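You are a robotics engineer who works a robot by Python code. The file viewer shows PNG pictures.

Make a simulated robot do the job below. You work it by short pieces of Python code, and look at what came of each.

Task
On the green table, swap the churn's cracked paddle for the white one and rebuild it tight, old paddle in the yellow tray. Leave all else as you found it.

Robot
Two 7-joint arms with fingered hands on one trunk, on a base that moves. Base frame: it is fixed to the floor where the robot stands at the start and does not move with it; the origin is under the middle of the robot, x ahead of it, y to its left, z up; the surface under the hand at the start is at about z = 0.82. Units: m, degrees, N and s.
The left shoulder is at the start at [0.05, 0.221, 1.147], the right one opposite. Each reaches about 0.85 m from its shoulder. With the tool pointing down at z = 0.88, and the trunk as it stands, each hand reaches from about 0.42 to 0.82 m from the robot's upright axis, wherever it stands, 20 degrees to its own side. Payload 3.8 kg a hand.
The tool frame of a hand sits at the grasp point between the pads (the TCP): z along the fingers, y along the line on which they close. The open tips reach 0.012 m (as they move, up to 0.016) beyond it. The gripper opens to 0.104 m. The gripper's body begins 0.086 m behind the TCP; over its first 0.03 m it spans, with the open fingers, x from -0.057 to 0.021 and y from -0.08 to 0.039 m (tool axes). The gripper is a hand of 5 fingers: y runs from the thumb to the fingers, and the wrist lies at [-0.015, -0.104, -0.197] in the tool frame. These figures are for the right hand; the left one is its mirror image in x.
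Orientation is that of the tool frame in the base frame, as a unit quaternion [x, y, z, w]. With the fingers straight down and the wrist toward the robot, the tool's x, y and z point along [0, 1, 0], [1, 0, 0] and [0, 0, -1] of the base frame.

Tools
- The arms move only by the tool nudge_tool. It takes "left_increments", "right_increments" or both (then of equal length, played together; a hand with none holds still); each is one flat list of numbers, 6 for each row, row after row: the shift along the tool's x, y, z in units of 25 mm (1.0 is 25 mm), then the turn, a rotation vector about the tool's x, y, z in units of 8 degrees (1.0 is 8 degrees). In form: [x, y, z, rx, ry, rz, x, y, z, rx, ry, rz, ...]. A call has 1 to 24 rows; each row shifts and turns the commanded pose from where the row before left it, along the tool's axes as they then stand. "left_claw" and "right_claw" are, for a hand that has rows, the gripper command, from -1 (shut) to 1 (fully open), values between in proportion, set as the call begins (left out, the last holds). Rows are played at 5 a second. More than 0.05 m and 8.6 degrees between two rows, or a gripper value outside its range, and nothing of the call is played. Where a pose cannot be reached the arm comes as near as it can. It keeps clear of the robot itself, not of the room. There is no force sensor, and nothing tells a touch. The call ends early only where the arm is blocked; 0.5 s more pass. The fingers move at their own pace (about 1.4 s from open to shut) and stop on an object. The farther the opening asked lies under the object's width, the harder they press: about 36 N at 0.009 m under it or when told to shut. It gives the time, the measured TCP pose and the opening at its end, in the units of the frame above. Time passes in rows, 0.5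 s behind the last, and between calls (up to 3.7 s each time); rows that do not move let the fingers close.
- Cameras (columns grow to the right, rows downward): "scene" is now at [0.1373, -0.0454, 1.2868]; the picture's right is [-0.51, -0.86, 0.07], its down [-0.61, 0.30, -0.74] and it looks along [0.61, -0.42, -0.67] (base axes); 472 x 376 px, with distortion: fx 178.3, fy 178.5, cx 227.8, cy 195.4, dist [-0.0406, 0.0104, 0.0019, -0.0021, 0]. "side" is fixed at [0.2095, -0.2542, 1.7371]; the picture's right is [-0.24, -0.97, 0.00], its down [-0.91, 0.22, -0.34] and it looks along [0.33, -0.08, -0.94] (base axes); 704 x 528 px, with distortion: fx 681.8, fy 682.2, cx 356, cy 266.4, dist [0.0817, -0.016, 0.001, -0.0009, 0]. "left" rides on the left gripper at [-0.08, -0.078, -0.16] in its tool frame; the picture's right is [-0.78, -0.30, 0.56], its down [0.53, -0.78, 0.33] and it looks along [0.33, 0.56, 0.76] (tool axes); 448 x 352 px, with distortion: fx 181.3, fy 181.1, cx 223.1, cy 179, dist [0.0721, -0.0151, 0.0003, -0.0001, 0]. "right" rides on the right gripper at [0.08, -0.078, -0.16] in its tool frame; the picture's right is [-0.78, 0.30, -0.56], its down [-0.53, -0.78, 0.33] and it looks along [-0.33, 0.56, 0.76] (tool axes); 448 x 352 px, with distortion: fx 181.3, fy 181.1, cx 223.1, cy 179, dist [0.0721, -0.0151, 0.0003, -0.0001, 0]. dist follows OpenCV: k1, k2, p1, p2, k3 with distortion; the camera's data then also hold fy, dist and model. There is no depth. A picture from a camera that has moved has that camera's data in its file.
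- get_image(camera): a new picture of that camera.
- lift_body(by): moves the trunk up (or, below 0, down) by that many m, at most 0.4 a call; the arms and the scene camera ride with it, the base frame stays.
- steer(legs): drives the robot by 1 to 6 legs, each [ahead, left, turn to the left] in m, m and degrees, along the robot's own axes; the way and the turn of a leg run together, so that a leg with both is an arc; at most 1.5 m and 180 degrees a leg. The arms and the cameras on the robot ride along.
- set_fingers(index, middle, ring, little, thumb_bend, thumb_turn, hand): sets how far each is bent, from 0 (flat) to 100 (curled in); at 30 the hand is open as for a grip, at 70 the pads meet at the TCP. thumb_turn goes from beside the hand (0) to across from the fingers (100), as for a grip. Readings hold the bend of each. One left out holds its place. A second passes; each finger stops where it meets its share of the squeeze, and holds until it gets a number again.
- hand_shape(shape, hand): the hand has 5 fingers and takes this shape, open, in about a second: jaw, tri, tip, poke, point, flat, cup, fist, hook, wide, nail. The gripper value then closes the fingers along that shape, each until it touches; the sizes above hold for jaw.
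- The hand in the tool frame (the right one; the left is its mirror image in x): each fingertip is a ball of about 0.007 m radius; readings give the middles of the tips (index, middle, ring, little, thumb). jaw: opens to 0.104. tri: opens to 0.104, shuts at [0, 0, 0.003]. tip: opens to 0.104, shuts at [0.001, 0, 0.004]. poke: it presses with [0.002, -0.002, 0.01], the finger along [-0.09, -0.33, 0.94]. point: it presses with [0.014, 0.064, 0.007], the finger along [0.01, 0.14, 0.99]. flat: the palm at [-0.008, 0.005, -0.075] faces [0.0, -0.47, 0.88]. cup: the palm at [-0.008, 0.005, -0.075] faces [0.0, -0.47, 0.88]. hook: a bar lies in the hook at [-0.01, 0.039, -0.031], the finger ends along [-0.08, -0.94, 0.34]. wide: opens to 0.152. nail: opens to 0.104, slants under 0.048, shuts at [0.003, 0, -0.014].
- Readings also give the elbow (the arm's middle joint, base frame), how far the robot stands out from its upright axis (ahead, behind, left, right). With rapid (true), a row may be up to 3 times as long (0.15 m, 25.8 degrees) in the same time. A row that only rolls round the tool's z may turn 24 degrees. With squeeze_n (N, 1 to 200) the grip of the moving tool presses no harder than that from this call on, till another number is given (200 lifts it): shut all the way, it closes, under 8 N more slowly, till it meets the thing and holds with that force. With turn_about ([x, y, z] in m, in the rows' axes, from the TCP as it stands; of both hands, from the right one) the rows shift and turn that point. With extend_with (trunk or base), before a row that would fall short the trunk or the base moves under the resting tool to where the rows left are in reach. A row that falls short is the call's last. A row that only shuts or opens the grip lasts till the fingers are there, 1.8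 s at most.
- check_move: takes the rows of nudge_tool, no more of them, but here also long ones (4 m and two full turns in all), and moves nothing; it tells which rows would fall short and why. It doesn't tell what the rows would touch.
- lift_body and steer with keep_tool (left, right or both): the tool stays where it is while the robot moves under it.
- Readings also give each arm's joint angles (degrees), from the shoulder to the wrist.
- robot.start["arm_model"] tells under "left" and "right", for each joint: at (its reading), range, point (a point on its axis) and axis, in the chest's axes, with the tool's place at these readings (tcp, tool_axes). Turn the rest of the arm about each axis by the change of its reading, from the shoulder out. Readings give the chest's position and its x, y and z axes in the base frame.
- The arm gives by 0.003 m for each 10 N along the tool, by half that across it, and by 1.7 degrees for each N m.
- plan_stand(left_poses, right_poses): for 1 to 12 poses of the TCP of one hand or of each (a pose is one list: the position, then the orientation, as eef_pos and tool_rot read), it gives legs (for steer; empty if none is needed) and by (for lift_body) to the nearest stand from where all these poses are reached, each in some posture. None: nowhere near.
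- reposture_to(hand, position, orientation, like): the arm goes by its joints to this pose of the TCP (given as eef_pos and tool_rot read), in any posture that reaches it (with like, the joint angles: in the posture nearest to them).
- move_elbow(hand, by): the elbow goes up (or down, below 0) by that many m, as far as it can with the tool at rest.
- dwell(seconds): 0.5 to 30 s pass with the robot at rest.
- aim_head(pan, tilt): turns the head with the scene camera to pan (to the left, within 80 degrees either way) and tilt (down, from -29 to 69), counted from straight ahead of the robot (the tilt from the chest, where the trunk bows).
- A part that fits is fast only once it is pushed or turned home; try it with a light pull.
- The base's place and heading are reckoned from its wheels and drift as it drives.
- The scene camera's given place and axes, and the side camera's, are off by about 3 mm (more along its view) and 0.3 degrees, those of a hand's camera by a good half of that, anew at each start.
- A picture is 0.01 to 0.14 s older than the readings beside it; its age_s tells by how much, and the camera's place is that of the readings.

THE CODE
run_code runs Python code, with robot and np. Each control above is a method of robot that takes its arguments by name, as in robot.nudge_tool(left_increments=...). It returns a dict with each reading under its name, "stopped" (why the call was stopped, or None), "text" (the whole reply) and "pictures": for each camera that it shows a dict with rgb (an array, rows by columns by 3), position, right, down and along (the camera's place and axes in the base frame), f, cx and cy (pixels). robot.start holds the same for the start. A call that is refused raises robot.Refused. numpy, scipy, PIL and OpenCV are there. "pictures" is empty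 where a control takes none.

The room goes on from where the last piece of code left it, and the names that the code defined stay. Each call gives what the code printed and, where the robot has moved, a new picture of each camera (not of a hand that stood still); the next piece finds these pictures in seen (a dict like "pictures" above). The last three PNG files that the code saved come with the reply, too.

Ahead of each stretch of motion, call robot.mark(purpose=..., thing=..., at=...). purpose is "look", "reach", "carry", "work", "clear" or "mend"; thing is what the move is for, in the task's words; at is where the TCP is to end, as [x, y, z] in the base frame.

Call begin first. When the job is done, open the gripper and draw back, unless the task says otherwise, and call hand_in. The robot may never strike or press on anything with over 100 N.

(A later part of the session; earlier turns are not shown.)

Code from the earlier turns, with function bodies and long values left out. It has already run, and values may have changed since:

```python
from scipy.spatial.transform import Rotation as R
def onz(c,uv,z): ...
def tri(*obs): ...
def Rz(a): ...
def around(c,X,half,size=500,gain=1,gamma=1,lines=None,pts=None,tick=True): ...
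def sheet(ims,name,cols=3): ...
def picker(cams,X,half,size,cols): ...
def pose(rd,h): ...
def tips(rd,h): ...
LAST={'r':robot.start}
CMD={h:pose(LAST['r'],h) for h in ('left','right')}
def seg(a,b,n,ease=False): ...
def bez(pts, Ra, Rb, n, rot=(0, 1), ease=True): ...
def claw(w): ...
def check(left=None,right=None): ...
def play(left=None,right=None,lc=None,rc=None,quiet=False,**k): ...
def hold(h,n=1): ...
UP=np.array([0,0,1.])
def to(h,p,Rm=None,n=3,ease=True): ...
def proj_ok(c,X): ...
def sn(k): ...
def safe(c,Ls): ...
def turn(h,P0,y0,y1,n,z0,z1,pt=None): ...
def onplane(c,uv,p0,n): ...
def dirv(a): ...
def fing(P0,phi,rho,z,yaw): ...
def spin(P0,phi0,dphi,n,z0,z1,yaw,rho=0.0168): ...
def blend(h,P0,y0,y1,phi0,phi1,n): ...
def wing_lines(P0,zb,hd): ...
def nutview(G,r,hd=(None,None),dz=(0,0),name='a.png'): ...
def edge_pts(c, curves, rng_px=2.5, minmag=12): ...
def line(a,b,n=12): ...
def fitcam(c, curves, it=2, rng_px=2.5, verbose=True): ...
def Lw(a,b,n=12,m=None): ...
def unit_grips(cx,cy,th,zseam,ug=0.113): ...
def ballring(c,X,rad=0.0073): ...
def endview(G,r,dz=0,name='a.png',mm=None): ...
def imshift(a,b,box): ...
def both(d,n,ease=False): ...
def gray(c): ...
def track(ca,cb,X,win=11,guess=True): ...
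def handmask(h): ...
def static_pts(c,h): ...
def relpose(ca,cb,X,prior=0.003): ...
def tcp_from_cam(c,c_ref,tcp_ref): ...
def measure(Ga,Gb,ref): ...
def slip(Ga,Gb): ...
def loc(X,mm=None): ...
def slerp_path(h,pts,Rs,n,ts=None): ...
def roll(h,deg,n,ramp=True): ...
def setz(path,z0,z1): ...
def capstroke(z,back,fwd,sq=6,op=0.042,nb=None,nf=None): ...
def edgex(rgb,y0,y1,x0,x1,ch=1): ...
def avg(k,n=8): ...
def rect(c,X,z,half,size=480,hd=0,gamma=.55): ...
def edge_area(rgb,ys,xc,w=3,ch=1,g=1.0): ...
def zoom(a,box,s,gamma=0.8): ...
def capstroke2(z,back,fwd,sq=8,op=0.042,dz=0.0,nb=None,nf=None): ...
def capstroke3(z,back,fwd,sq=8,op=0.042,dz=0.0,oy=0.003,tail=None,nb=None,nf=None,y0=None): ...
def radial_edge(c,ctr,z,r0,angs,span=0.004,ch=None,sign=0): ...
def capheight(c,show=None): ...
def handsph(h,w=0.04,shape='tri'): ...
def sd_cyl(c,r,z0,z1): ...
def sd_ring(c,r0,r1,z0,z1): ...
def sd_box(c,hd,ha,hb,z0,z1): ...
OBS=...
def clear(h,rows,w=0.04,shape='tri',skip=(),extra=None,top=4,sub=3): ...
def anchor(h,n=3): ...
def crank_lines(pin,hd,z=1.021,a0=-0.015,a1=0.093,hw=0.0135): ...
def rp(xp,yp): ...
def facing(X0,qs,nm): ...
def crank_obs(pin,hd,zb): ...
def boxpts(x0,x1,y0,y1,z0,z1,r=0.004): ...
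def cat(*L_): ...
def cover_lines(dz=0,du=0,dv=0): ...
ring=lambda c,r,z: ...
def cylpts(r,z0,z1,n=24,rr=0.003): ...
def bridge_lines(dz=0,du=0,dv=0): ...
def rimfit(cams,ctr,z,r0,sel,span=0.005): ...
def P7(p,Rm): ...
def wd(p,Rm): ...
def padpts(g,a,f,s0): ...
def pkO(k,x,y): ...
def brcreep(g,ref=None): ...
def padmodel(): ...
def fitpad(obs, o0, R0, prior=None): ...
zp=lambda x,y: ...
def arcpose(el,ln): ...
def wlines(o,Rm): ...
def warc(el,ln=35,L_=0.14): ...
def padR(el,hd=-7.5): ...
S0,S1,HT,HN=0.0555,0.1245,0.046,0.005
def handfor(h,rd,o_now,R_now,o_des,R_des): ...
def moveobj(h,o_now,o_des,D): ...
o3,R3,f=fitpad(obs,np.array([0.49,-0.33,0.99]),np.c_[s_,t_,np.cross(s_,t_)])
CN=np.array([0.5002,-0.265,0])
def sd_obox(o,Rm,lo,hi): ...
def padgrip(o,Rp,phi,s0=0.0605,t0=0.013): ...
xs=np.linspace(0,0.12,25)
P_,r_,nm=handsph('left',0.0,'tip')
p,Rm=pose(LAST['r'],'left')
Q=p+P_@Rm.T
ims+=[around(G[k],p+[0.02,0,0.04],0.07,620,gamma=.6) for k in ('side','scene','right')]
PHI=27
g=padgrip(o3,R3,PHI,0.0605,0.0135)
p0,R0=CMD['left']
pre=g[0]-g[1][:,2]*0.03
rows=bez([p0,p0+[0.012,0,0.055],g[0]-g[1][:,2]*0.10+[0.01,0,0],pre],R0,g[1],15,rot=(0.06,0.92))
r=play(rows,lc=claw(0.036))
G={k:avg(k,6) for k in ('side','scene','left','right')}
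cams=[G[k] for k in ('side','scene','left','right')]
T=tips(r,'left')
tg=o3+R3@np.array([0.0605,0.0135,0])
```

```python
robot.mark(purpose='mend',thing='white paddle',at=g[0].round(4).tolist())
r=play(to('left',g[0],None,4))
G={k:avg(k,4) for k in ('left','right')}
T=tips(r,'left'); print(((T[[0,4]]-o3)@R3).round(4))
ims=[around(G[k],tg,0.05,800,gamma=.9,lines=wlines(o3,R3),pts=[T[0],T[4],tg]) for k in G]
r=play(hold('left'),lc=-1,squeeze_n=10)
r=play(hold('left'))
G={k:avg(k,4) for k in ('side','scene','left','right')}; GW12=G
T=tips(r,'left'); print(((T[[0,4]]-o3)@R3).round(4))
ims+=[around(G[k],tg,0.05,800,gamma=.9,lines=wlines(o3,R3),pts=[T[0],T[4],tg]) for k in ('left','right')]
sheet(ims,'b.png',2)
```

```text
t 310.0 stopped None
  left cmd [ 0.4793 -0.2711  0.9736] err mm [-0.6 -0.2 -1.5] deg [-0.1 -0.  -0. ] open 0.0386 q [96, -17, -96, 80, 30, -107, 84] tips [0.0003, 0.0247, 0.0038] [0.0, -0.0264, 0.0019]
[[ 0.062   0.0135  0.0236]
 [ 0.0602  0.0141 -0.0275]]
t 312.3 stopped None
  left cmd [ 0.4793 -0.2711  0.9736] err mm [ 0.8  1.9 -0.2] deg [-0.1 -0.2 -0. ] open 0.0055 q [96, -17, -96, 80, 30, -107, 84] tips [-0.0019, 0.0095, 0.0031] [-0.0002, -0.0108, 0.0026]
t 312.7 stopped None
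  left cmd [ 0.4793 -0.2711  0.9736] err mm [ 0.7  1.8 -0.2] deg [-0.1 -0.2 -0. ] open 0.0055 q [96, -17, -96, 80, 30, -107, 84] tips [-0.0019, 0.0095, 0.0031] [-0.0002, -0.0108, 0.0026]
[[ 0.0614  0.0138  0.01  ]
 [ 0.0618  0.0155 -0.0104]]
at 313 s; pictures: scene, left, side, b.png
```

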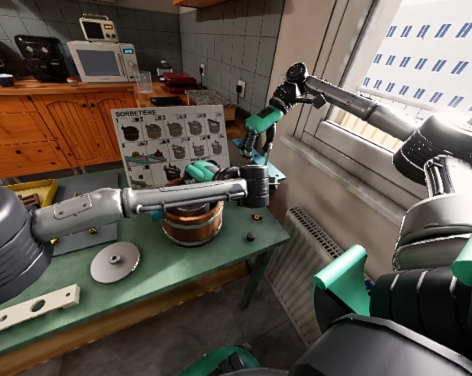

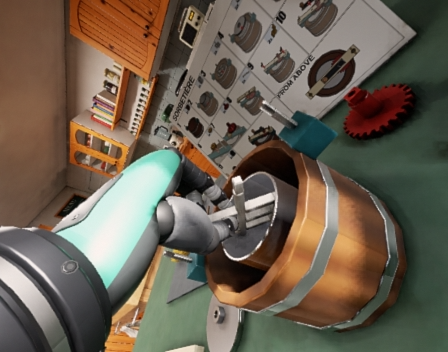

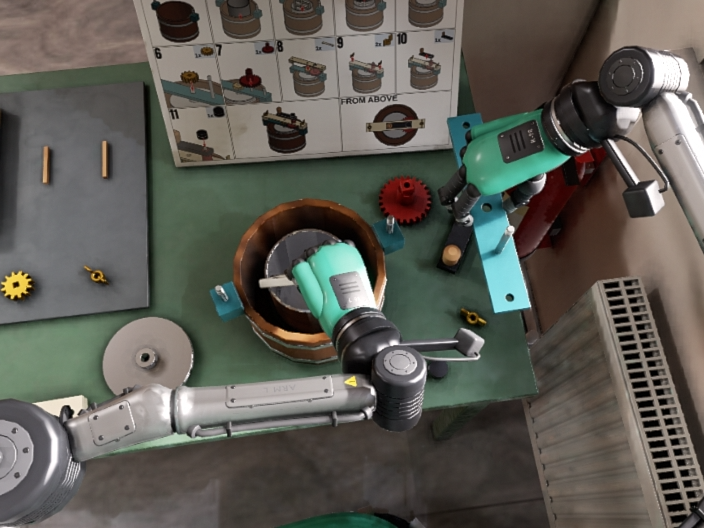

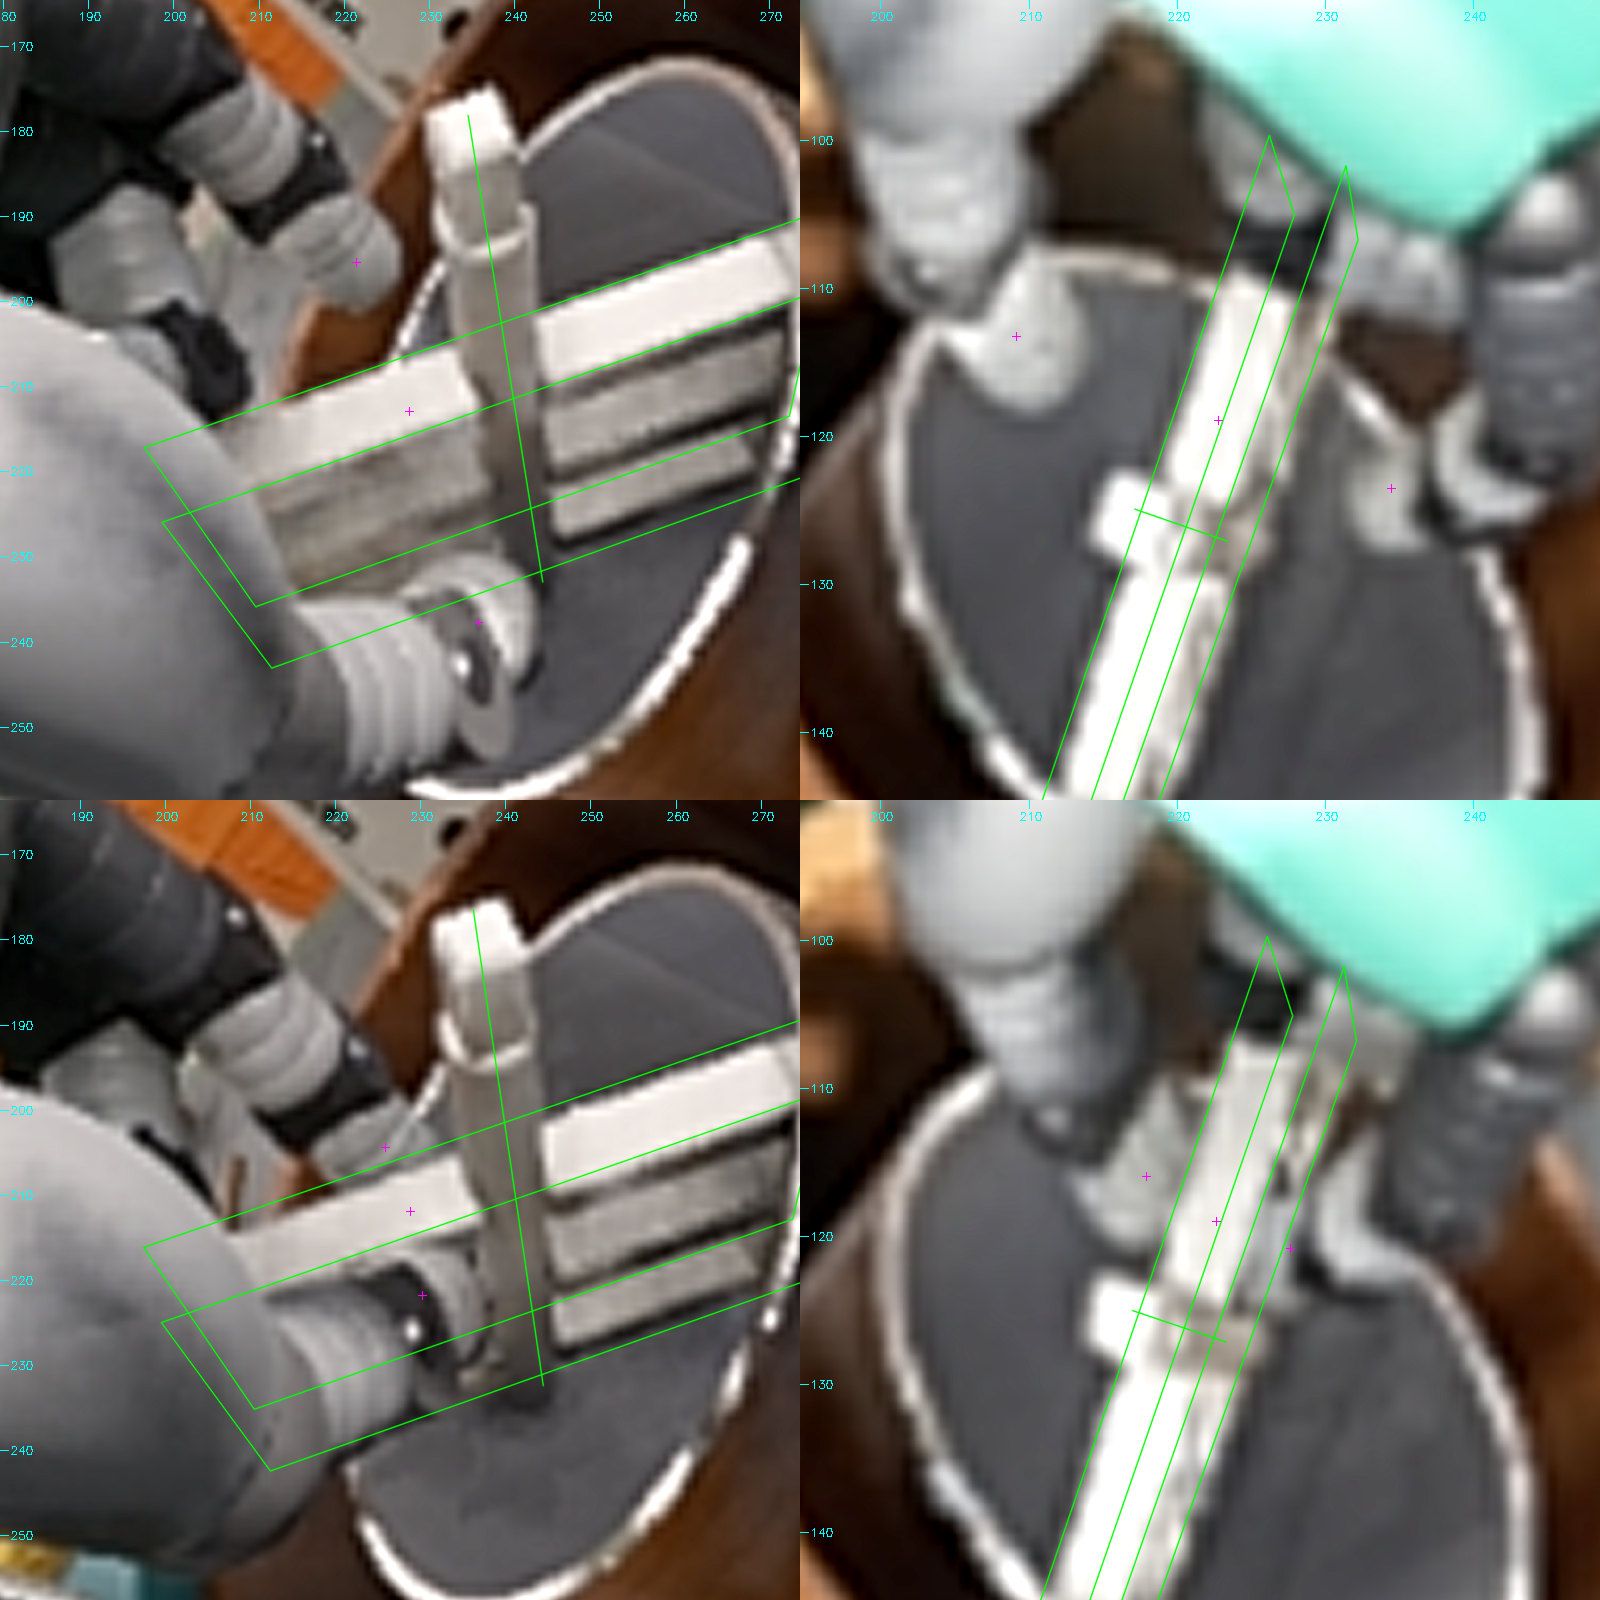

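```python
for k in ('wframe','wshaft'): OBS.pop(k,None)
for hd in (-49.87,-34,-19.87,40.13):
    for dz in (0,0.009):
        e=padgrip(np.array([0.5002,-0.265,0.9865+dz]),padR(90,hd),PHI,0.0615,0.0145); print('hd',hd,dz,end=' ')
        clear('left',[e,e],0.022,'tip',top=4)
PP=np.array([(s,t,n) for n in(-HN,HN) for s in (S0,S1) for t in np.linspace(-HT,HT,24)]+[(s,t,n) for n in(-HN,HN) for t in (-HT,HT) for s in np.linspace(S0,S1,20)]+[(s,0.0047*np.cos(a),0.0047*np.sin(a)) for s in np.linspace(0,0.148,30) for a in np.arange(8)*np.pi/4])
cansd=sd_ring((0.5002,-0.265),0.051,0.0546,0.83,0.9435)
HD=-49.87; RU=padR(90,HD); RU0=padR(90,-10)
oE=np.array([0.5002,-0.265,1.079])
def padpath(u):
    # tilt first, heading along with it
    tl=R.from_rotvec(R.from_matrix(RU0@R3.T).as_rotvec()*u).as_matrix()@R3
    return Rz((HD+10)*u**1.5)@tl
N=14; us=[0.5*s+0.5*(3*s*s-2*s**3) for s in np.arange(1,N+1)/N]
c0=o3+R3@[0.09,0,0]; cE=oE+RU@[0.09,0,0]; print(c0,cE)
path=[]
for u in us:
    Rp=padpath(u); c=c0+(cE-c0)*u; c[2]=c0[2]+(cE[2]-c0[2])*(1-(1-u)**2.2)+0.008*np.sin(np.pi*u)
    o_=c-Rp@[0.09,0,0]; d=cansd(o_+PP@Rp.T); path.append((o_,Rp)); print(round(u,2),c.round(4),round(d.min()*1000,1),PP[d.argmin()].round(3))
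```

```text
hd -49.87 0 left clear: [('tub', -8, 'curled', 0.0), ('can', -1, 'curled', 0.0), ('studL', 13, 'thumb', 0.0), ('lugL', 19, 'thumb', 0.0)]
hd -49.87 0.009 left clear: [('tub', -6, 'curled', 0.0), ('can', 7, 'thumb', 0.0), ('studL', 16, 'thumb', 0.0), ('lugL', 26, 'thumb', 0.0)]
hd -34 0 left clear: [('tub', -8, 'curled', 0.0), ('can', -1, 'curled', 0.0), ('studL', 1, 'thumb', 0.0), ('lugL', 18, 'thumb', 0.0)]
hd -34 0.009 left clear: [('tub', -6, 'curled', 0.0), ('studL', 7, 'thumb', 0.0), ('can', 7, 'thumb', 0.0), ('lugL', 24, 'thumb', 0.0)]
hd -19.87 0 left clear: [('tub', -8, 'curled', 0.0), ('studL', -4, 'palm', 0.0), ('can', -1, 'curled', 0.0), ('lugL', 20, 'thumb', 0.0)]
hd -19.87 0.009 left clear: [('tub', -6, 'curled', 0.0), ('studL', 4, 'palm', 0.0), ('can', 7, 'thumb', 0.0), ('lugL', 21, 'curled', 0.0)]
hd 40.13 0 left clear: [('tub', -9, 'curled', 0.0), ('lugL', -1, 'curled', 0.0), ('can', 0, 'curled', 0.0), ('studL', 12, 'palm', 0.0)]
hd 40.13 0.009 left clear: [('tub', -7, 'curled', 0.0), ('lugL', 2, 'curled', 0.0), ('can', 7, 'thumb', 0.0), ('studL', 13, 'palm', 0.0)]
[ 0.493029   -0.25853898  0.94291478] [ 0.5002 -0.265   0.989 ]
0.04 [ 0.4933 -0.2588  0.9482] -0.7 [ 0.056 -0.046 -0.005]
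0.1 [ 0.4937 -0.2592  0.9548] 1.3 [ 0.059 -0.046 -0.005]
0.17 [ 0.4942 -0.2596  0.9621] 4.8 [0.148 0.005 0.   ]
0.24 [ 0.4948 -0.2601  0.9695] 8.1 [0.148 0.005 0.   ]
0.32 [ 0.4954 -0.2606  0.9764] 12.0 [0.148 0.005 0.   ]
0.41 [ 0.496  -0.2612  0.9823] 16.2 [0.148 0.005 0.   ]
0.5 [ 0.4966 -0.2618  0.987 ] 19.8 [ 0.106 -0.046 -0.005]
0.59 [ 0.4973 -0.2623  0.9902] 18.7 [ 0.117 -0.046  0.005]
0.68 [ 0.4979 -0.2629  0.9919] 16.5 [ 0.124 -0.046  0.005]
0.76 [ 0.4985 -0.2634  0.9925] 14.3 [ 0.124 -0.046 -0.005]
0.83 [ 0.499  -0.2639  0.9921] 12.8 [ 0.124 -0.046 -0.005]
0.9 [ 0.4995 -0.2644  0.9912] 12.1 [ 0.124 -0.046 -0.005]
0.96 [ 0.4999 -0.2647  0.99  ] 11.9 [ 0.124 -0.046 -0.005]
1.0 [ 0.5002 -0.265   0.989 ] 12.0 [ 0.124  0.046 -0.005]
at 313 s; pictures: none, as the robot has not moved
```

```python
pg,Rg=CMD['left']; rel_p=R3.T@(pg-o3); rel_R=R3.T@Rg
rows=[(o_+Rp@rel_p,Rp@rel_R) for o_,Rp in path]
check(rows); clear('left',[CMD['left']]+rows,0.01,'tip',top=5)
robot.mark(purpose='mend',thing='white paddle',at=rows[-1][0].round(4).tolist())
r=play(rows)
G={k:avg(k,6) for k in ('side','scene','left','right')}; GW13=G
cams=[G[k] for k in ('side','scene','left','right')]
o,Rp=path[-1]
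sheet([around(c,o+Rp[:,0]*0.085,0.08,900,gamma=1.1,lines=wlines(o,Rp)) for c in cams],'a.png',2)
sheet([around(c,o+Rp[:,0]*0.085,0.08,900,gamma=1.1) for c in cams],'b.png',2)
```

```text
{'left_increments': (14, np.float64(8.6), np.float64(7.1))}
every row is in reach
left fingertips at the last pose, as now bent (base frame): [[0.516, -0.264, 1.018], [0.537, -0.231, 1.067], [0.548, -0.217, 1.066], [0.556, -0.209, 1.065], [0.505, -0.247, 1.018]]
left clear: [('can', 23, 'thumb', 0.0), ('bridgeH', 23, 'camera', 0.0), ('tub', 35, 'thumb', 0.0), ('rhand', 69, 'camera', 0.0), ('studL', 69, 'thumb', 14.0)]
t 316.0 stopped None
  left cmd [ 0.5124 -0.2547  1.0212] err mm [ 1.4 -0.8 -1.3] deg [0.  0.1 0.2] open 0.0043 q [85, 10, -65, 74, 88, -66, 17] tips [-0.0019, 0.0095, 0.0031] [-0.0003, -0.0109, 0.003]
at 316 s; pictures: scene, left, side, a.png, b.png
```

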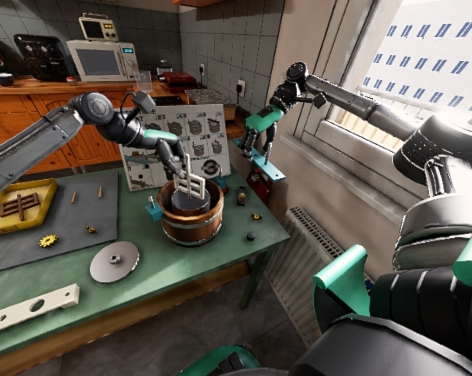

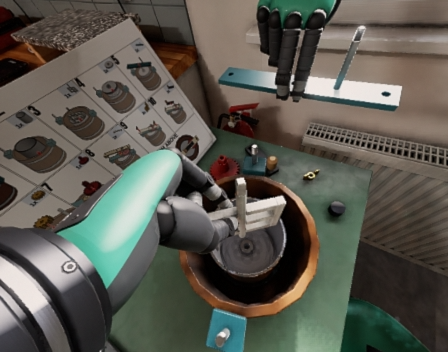

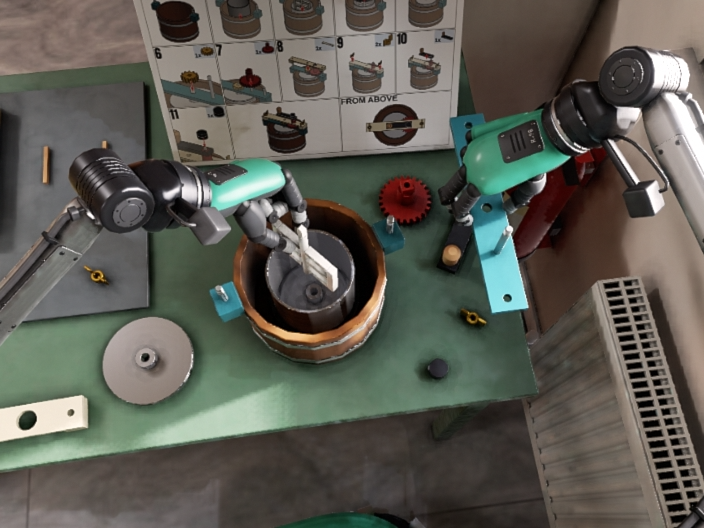

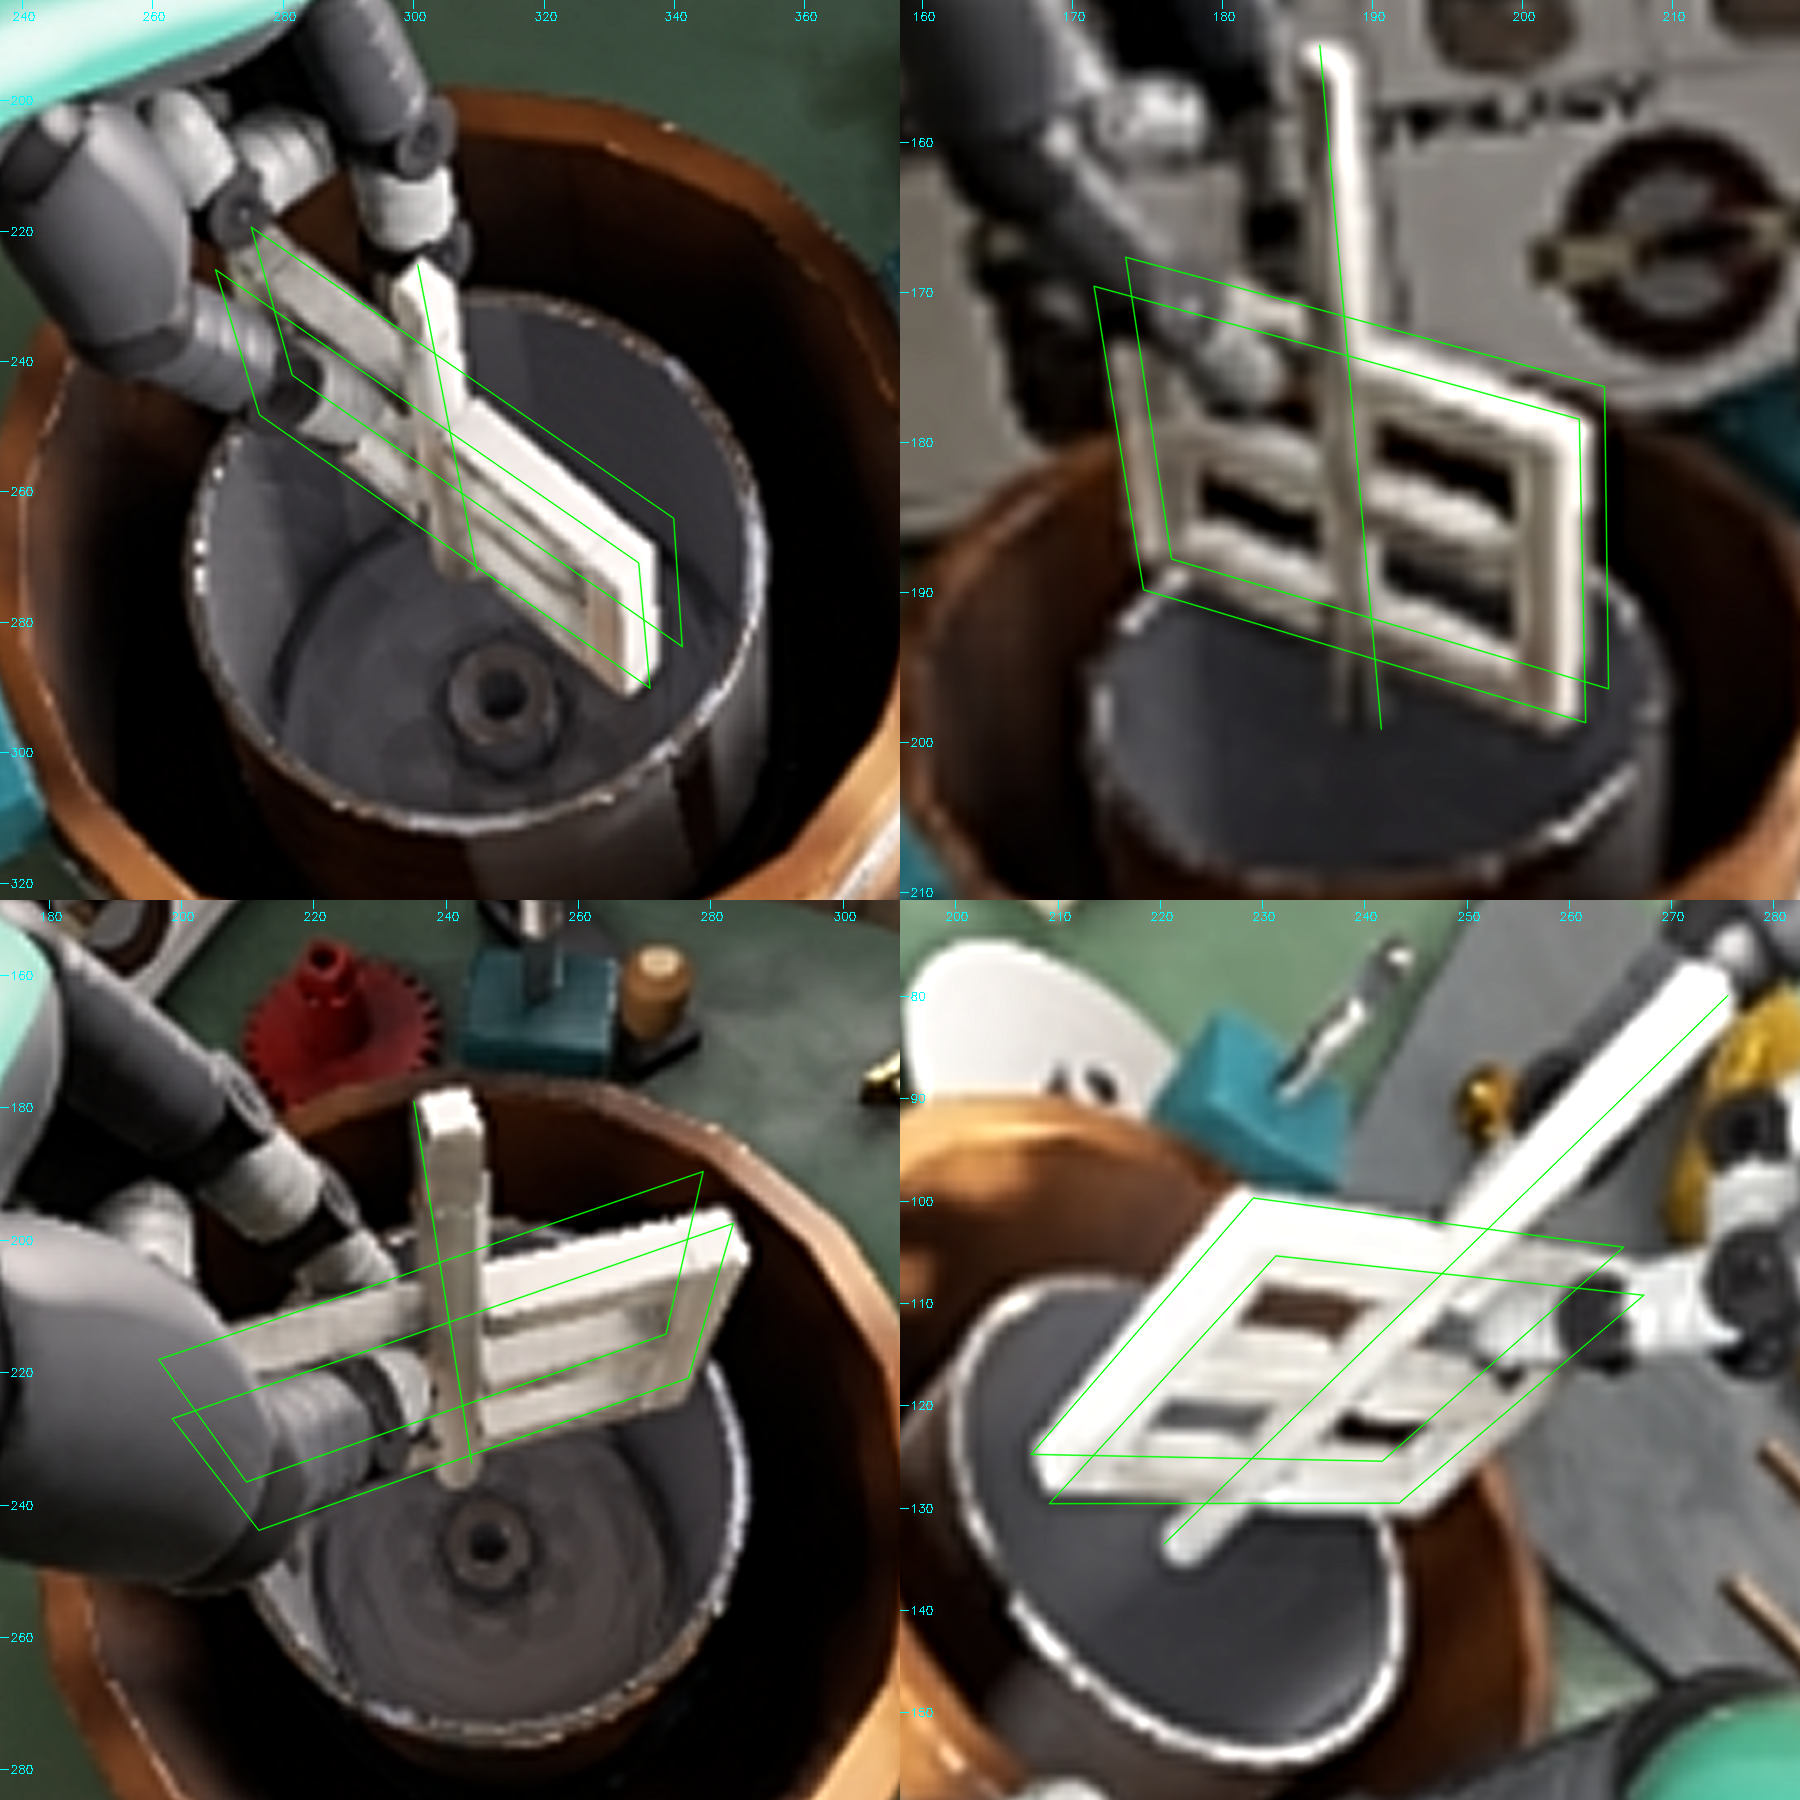

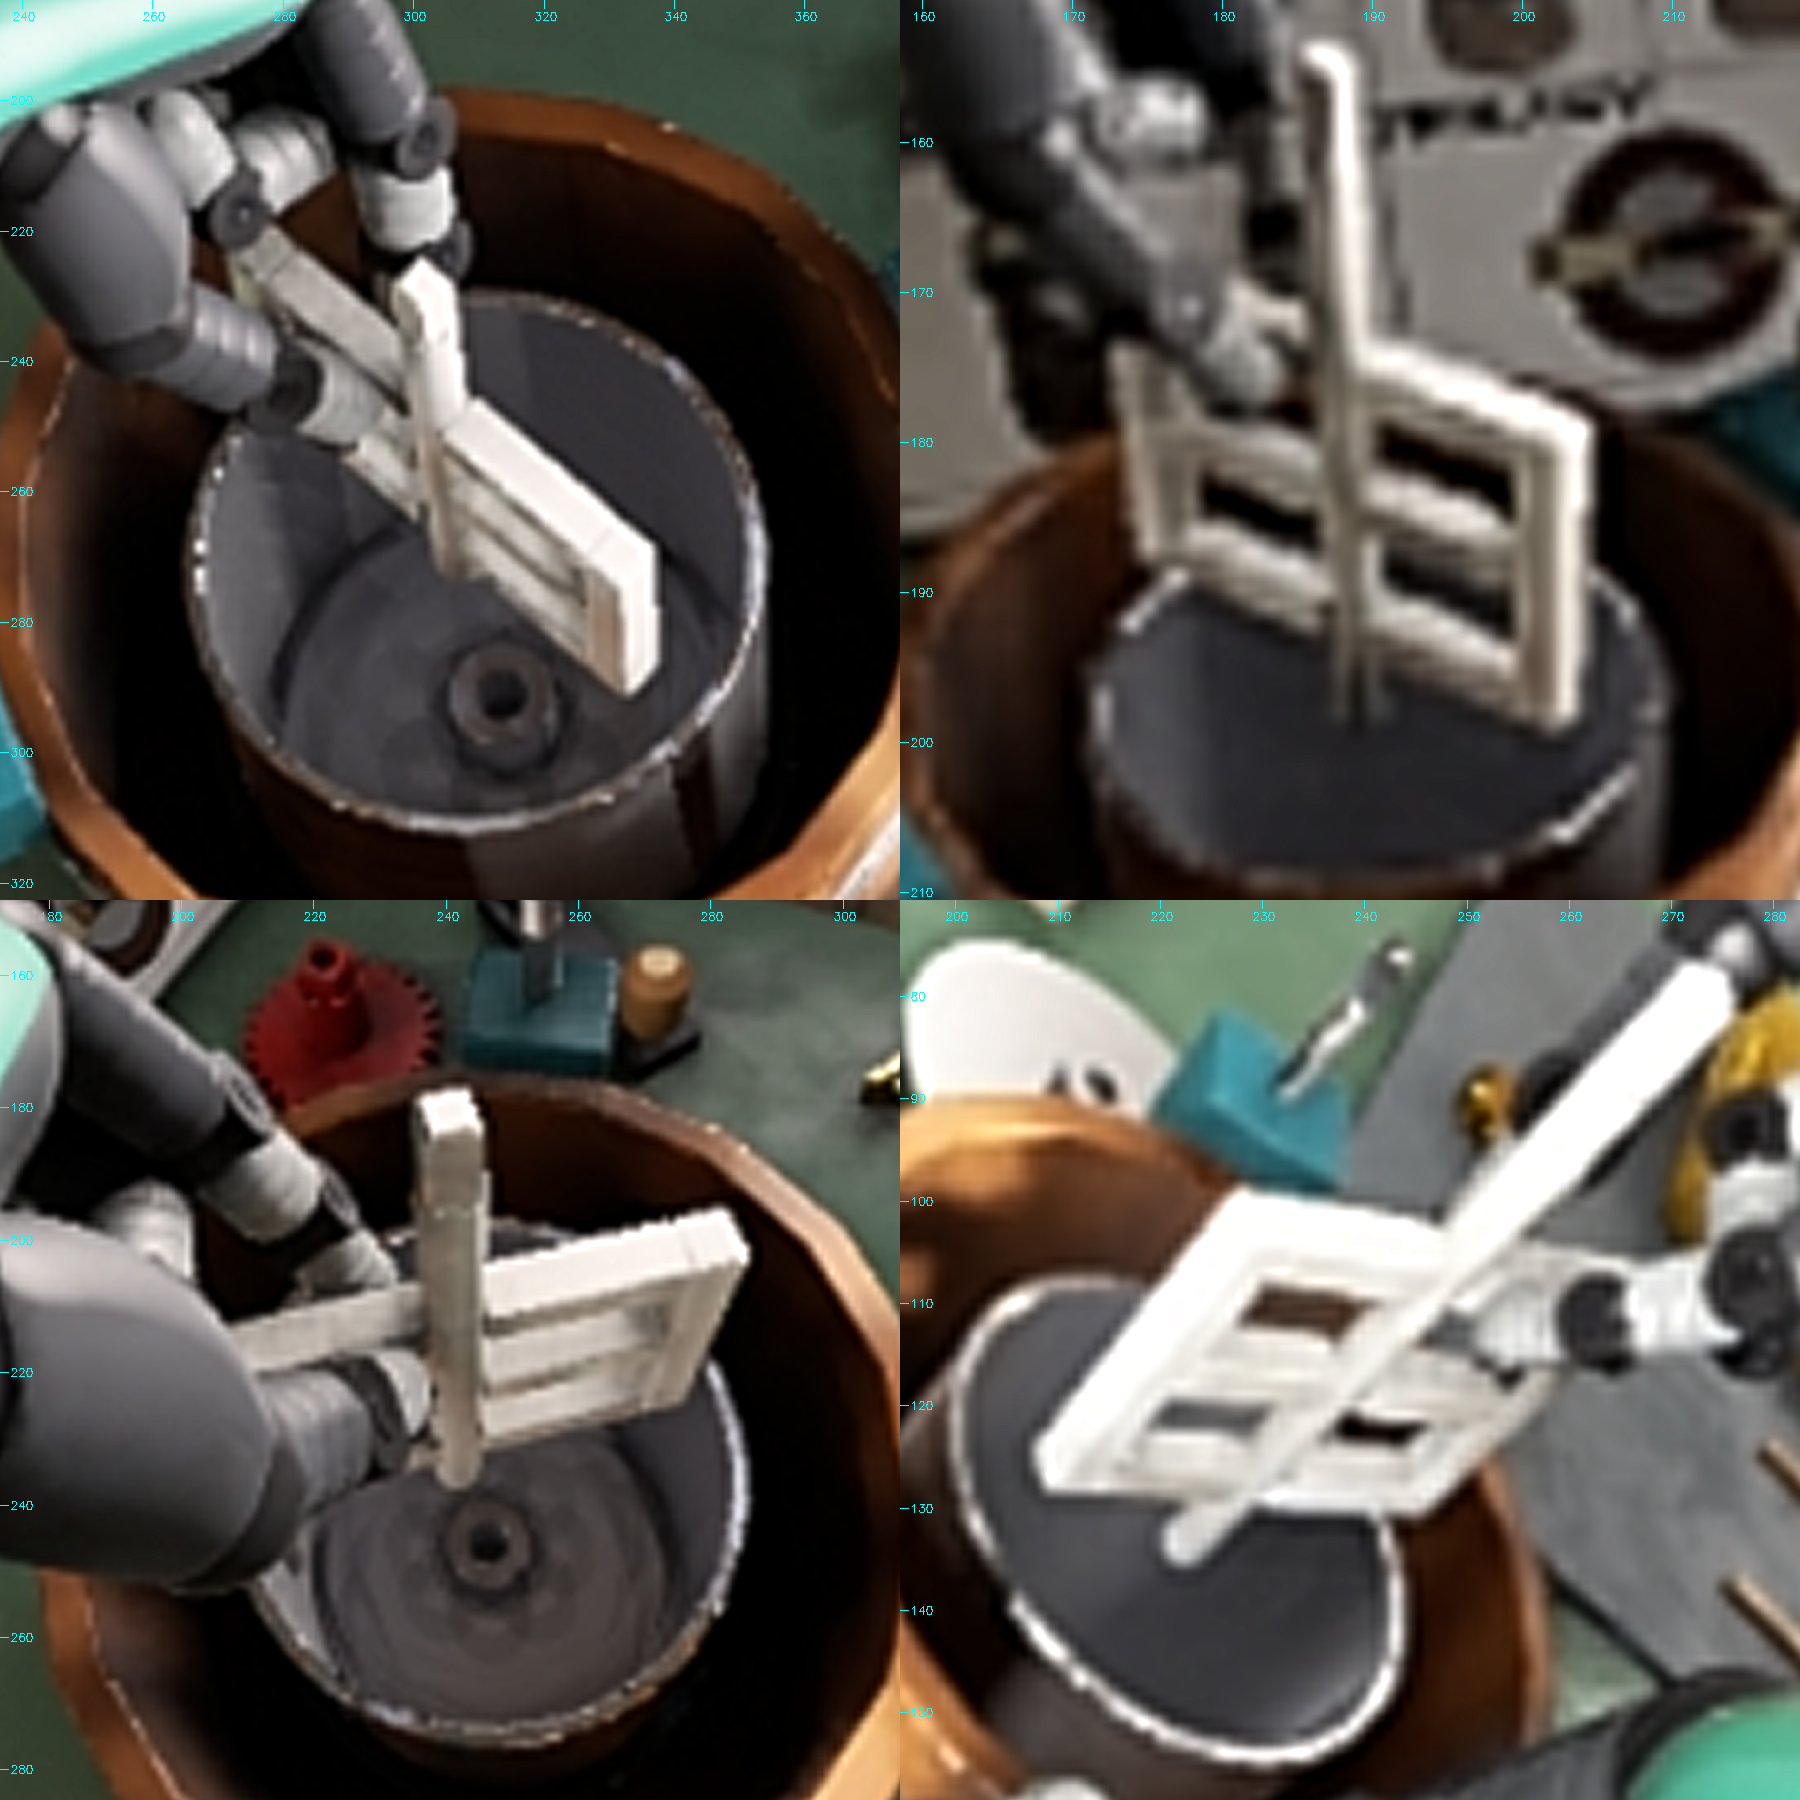

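```python
pk=picker(cams,o+Rp[:,0]*0.085,0.08,900,2)
obs=[(*pk(655,544),(S0,-HT,HN)),(*pk(618,572),(S0,-HT,-HN)),(*pk(626,697),(S1,-HT,-HN)),(*pk(660,668),(S1,-HT,HN)),(*pk(264,222),(S0,HT,HN)),(*pk(420,278),(0,0,0)),(*pk(458,558),(0.148,0,0)),
(*pk(1328,55),(0,0,0)),(*pk(1360,712),(0.148,0,0)),(*pk(1594,422),(S0,-HT,HN)),(*pk(1562,452),(S0,-HT,-HN)),(*pk(1555,738),(S1,-HT,-HN)),(*pk(1142,560),(S1,HT,-HN)),
(*pk(447,1112),(0,0,0)),(*pk(458,1468),(0.148,0,0)),(*pk(725,1207),(S0,-HT,HN)),(*pk(751,1256),(S0,-HT,-HN)),(*pk(688,1403),(S1,-HT,-HN)),
(*pk(1240,1185),(S0,-HT,-HN)),(*pk(1030,1445),(S1,-HT,-HN)),(*pk(1047,1492),(S1,-HT,HN)),(*pk(1425,1516),(S1,HT,HN)),(*pk(1180,1552),(0.148,0,0)),(*pk(1712,980),(0,0,0))]
o4,R4,f=fitpad(obs,o,Rp); print(o4,R4[:,0],'head',np.degrees(np.arctan2(R4[1,1],R4[0,1])),'tip',o4+R4[:,0]*0.148); print(f.reshape(-1,2).round(1).tolist())
print('socket',tri(pk(503,693),pk(488,1545)),onz(*pk(503,693),0.857),onz(*pk(488,1545),0.857))
print(rimfit([G['side'],G['left']],CN,0.9435,0.053,[range(100,330,10),list(range(70,230,10))],0.004))
sheet([around(c,o+Rp[:,0]*0.085,0.08,900,gamma=1.1,lines=wlines(o4,R4)+[(ring(CN,0.0546,0.9435),(255,255,0)),(ring(CN,0.051,0.9435),(255,255,0))]) for c in cams],'a.png',2)
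```

```text
[ 0.49664766 -0.26495171  1.07891753] [ 0.04249174  0.01358708 -0.99900443] head 35.45678399693184 tip [ 0.50293644 -0.26294082  0.93106487]
[[0.5, 0.4], [0.3, 2.5], [-0.3, 0.2], [-0.1, -1.4], [-0.2, -1.0], [0.2, 1.0], [0.8, 0.4], [-0.0, 0.0], [0.4, 0.8], [0.0, -0.6], [0.2, -0.4], [0.4, 0.1], [-0.2, 0.5], [-0.8, -0.4], [-0.2, -0.2], [-0.8, -0.8], [-0.8, 0.2], [-0.9, 0.1], [-0.5, -0.7], [0.2, -0.4], [-0.0, -0.3], [-0.8, -0.4], [-0.3, -0.8], [-0.2, -0.2]]
socket (array([ 0.4995, -0.2654,  0.8563]), array([-0.1,  0.1, -0.1, -0.2])) [ 0.49938188 -0.26553699  0.857     ] [ 0.49914089 -0.26494193  0.857     ]
(array([ 0.49928185, -0.26458614,  0.94574068,  0.0546147 ]), np.float64(0.429272006733733))
at 316 s; pictures: a.png
```

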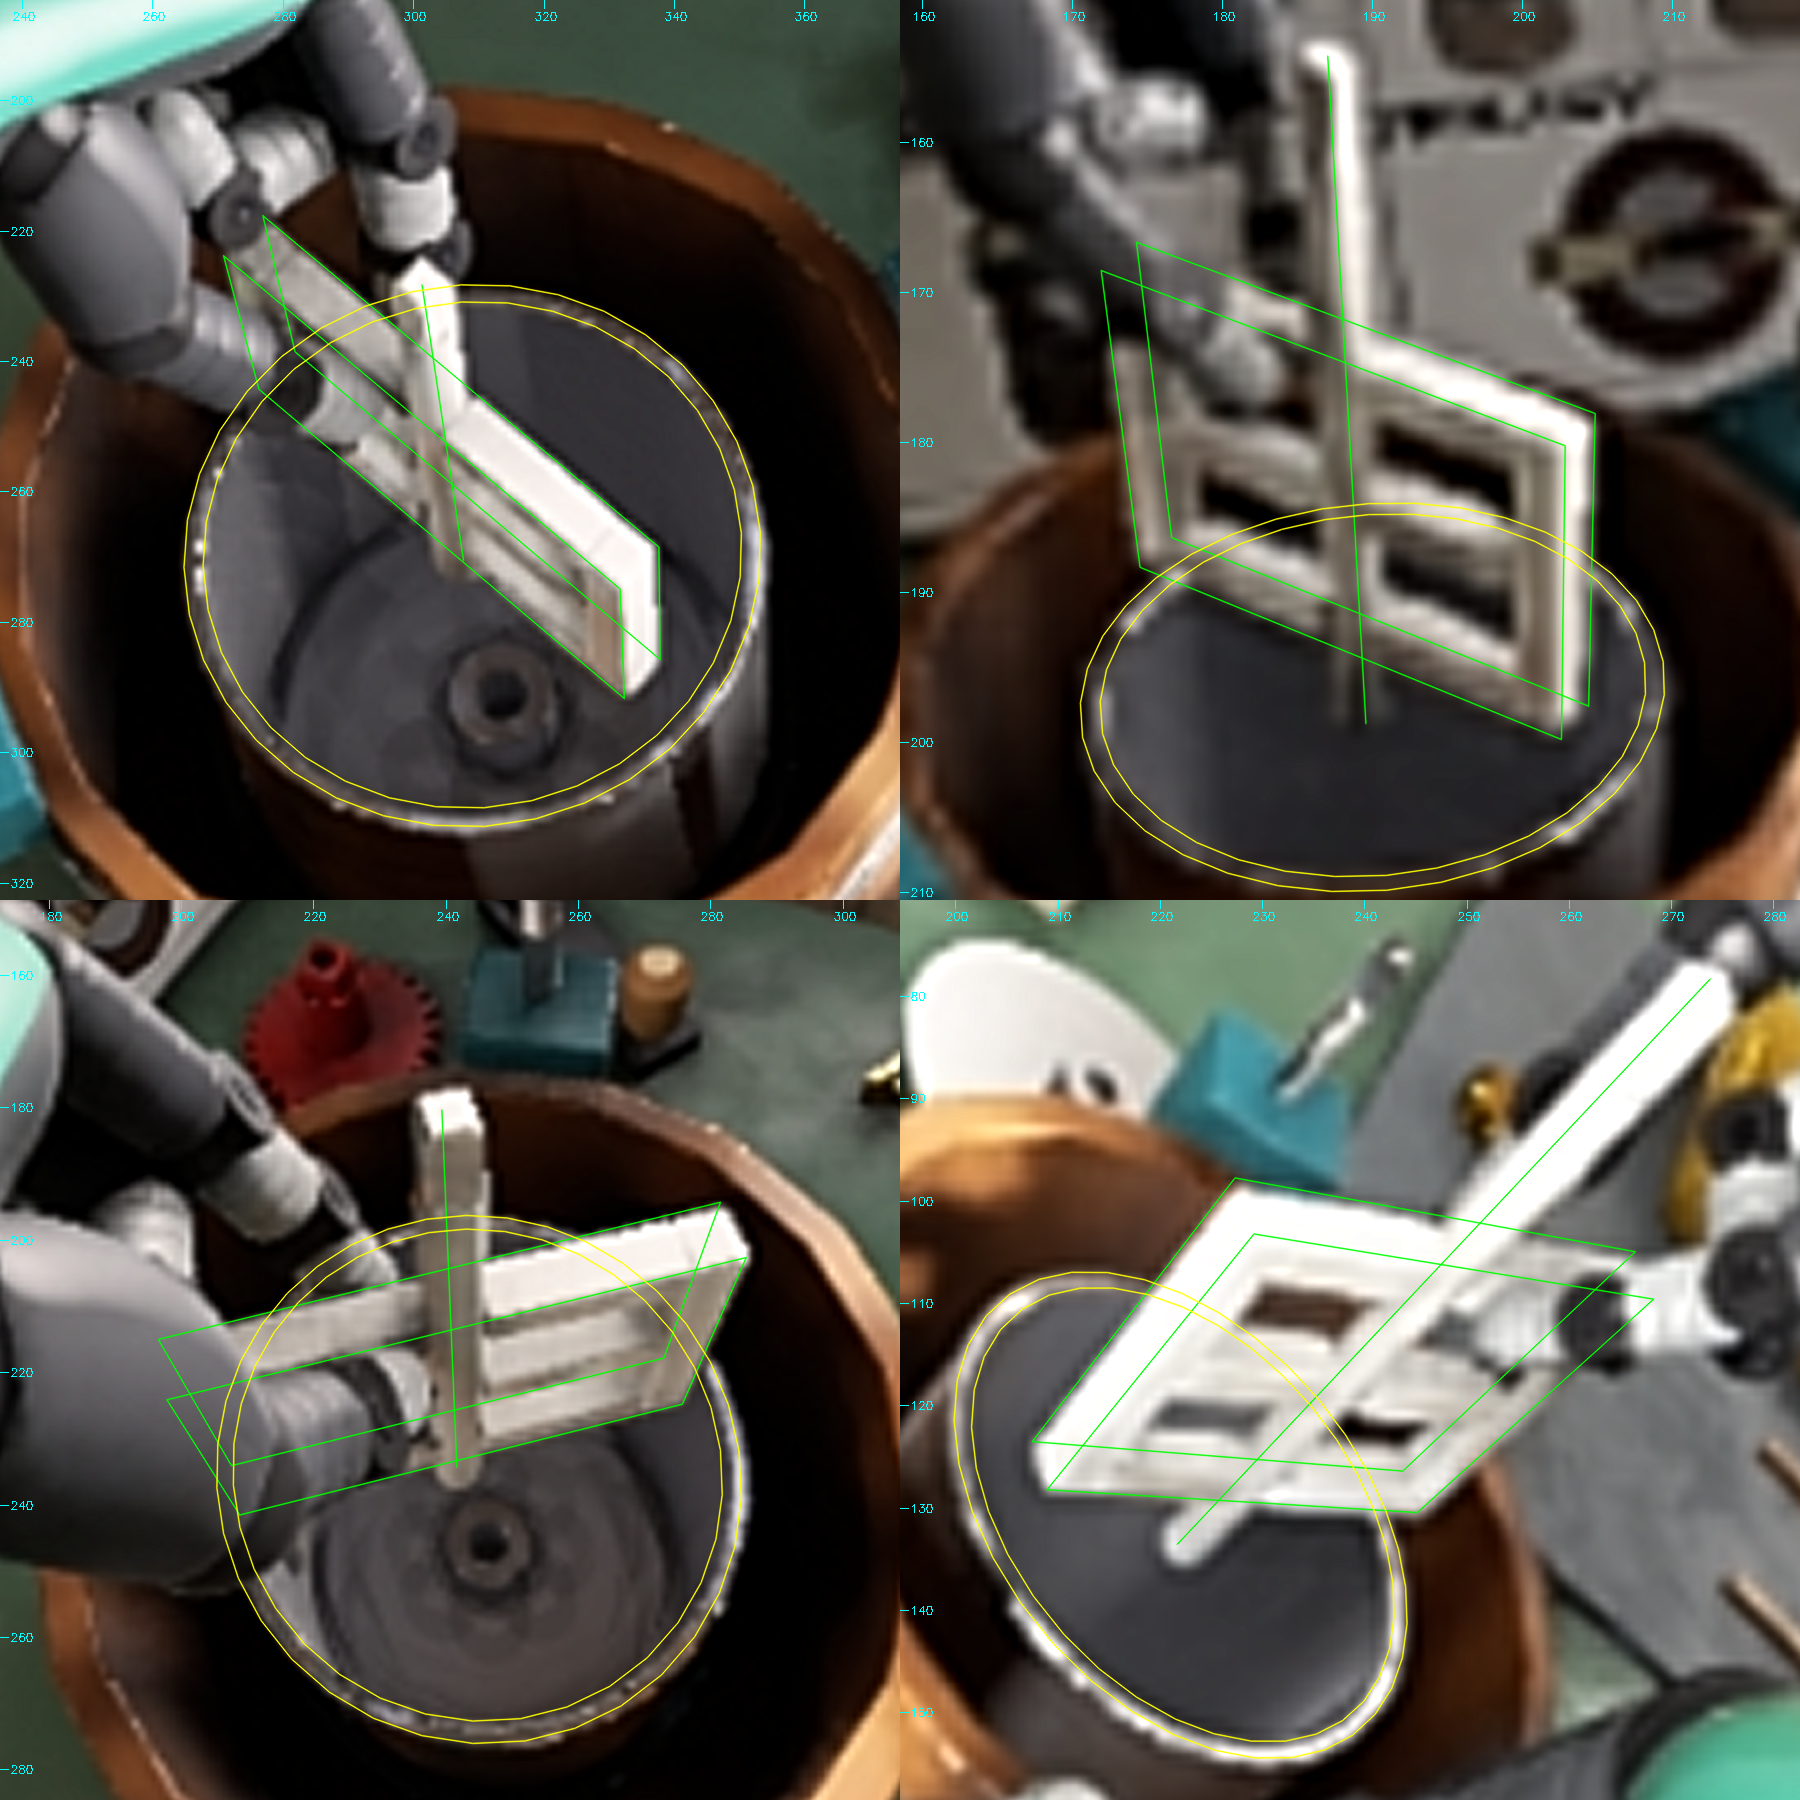

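```python
D=padR(90,HD)@R4.T
pe,Re=moveobj('left',o4,np.array([0.4995,-0.2652,1.074]),D)
rows=seg(CMD['left'],(pe,Re),3,ease=True)+[(pe-[0,0,d],Re) for d in (0.003,0.008,0.014,0.022,0.032,0.043,0.053,0.060)]
check(rows)
robot.mark(purpose='carry',thing='white paddle',at=rows[-1][0].round(4).tolist())
r=play(rows)
G={k:avg(k,6) for k in ('side','scene','left','right')}; GW14=G
cams=[G[k] for k in ('side','scene','left','right')]
o=np.array([0.4995,-0.2652,1.014]); Rp=padR(90,HD); SK=np.array([0.4995,-0.2654,0.8563])
sheet([around(c,o+Rp[:,0]*0.075,0.08,900,gamma=0.9,lines=wlines(o,Rp)) for c in cams],'a.png',2)
sheet([around(G[k],SK,0.025,800,gamma=.7,lines=[ring(SK,0.0047,0.866),(ring(SK,0.005,0.8563),(255,255,0))]) for k in ('side','left')]+[around(G[k],SK,0.025,800,gamma=.7) for k in ('side','left')],'b.png',2)
```

```text
{'left_increments': (11, np.float64(11.0), np.float64(2.2))}
every row is in reach
left fingertips at the last pose, as now bent (base frame): [[0.516, -0.264, 0.952], [0.537, -0.228, 1.002], [0.548, -0.215, 0.999], [0.556, -0.204, 0.997], [0.503, -0.248, 0.952]]
t 318.6 stopped None
  left cmd [ 0.512  -0.2547  0.9555] err mm [ 0.5  0.1 -1.1] deg [-0.3  0.2 -0.1] open 0.0045 q [79, 12, -69, 77, 84, -59, 21] tips [-0.0019, 0.0095, 0.0031] [-0.0019, -0.0104, 0.003]
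at 319 s; pictures: scene, left, side, a.png, b.png
```

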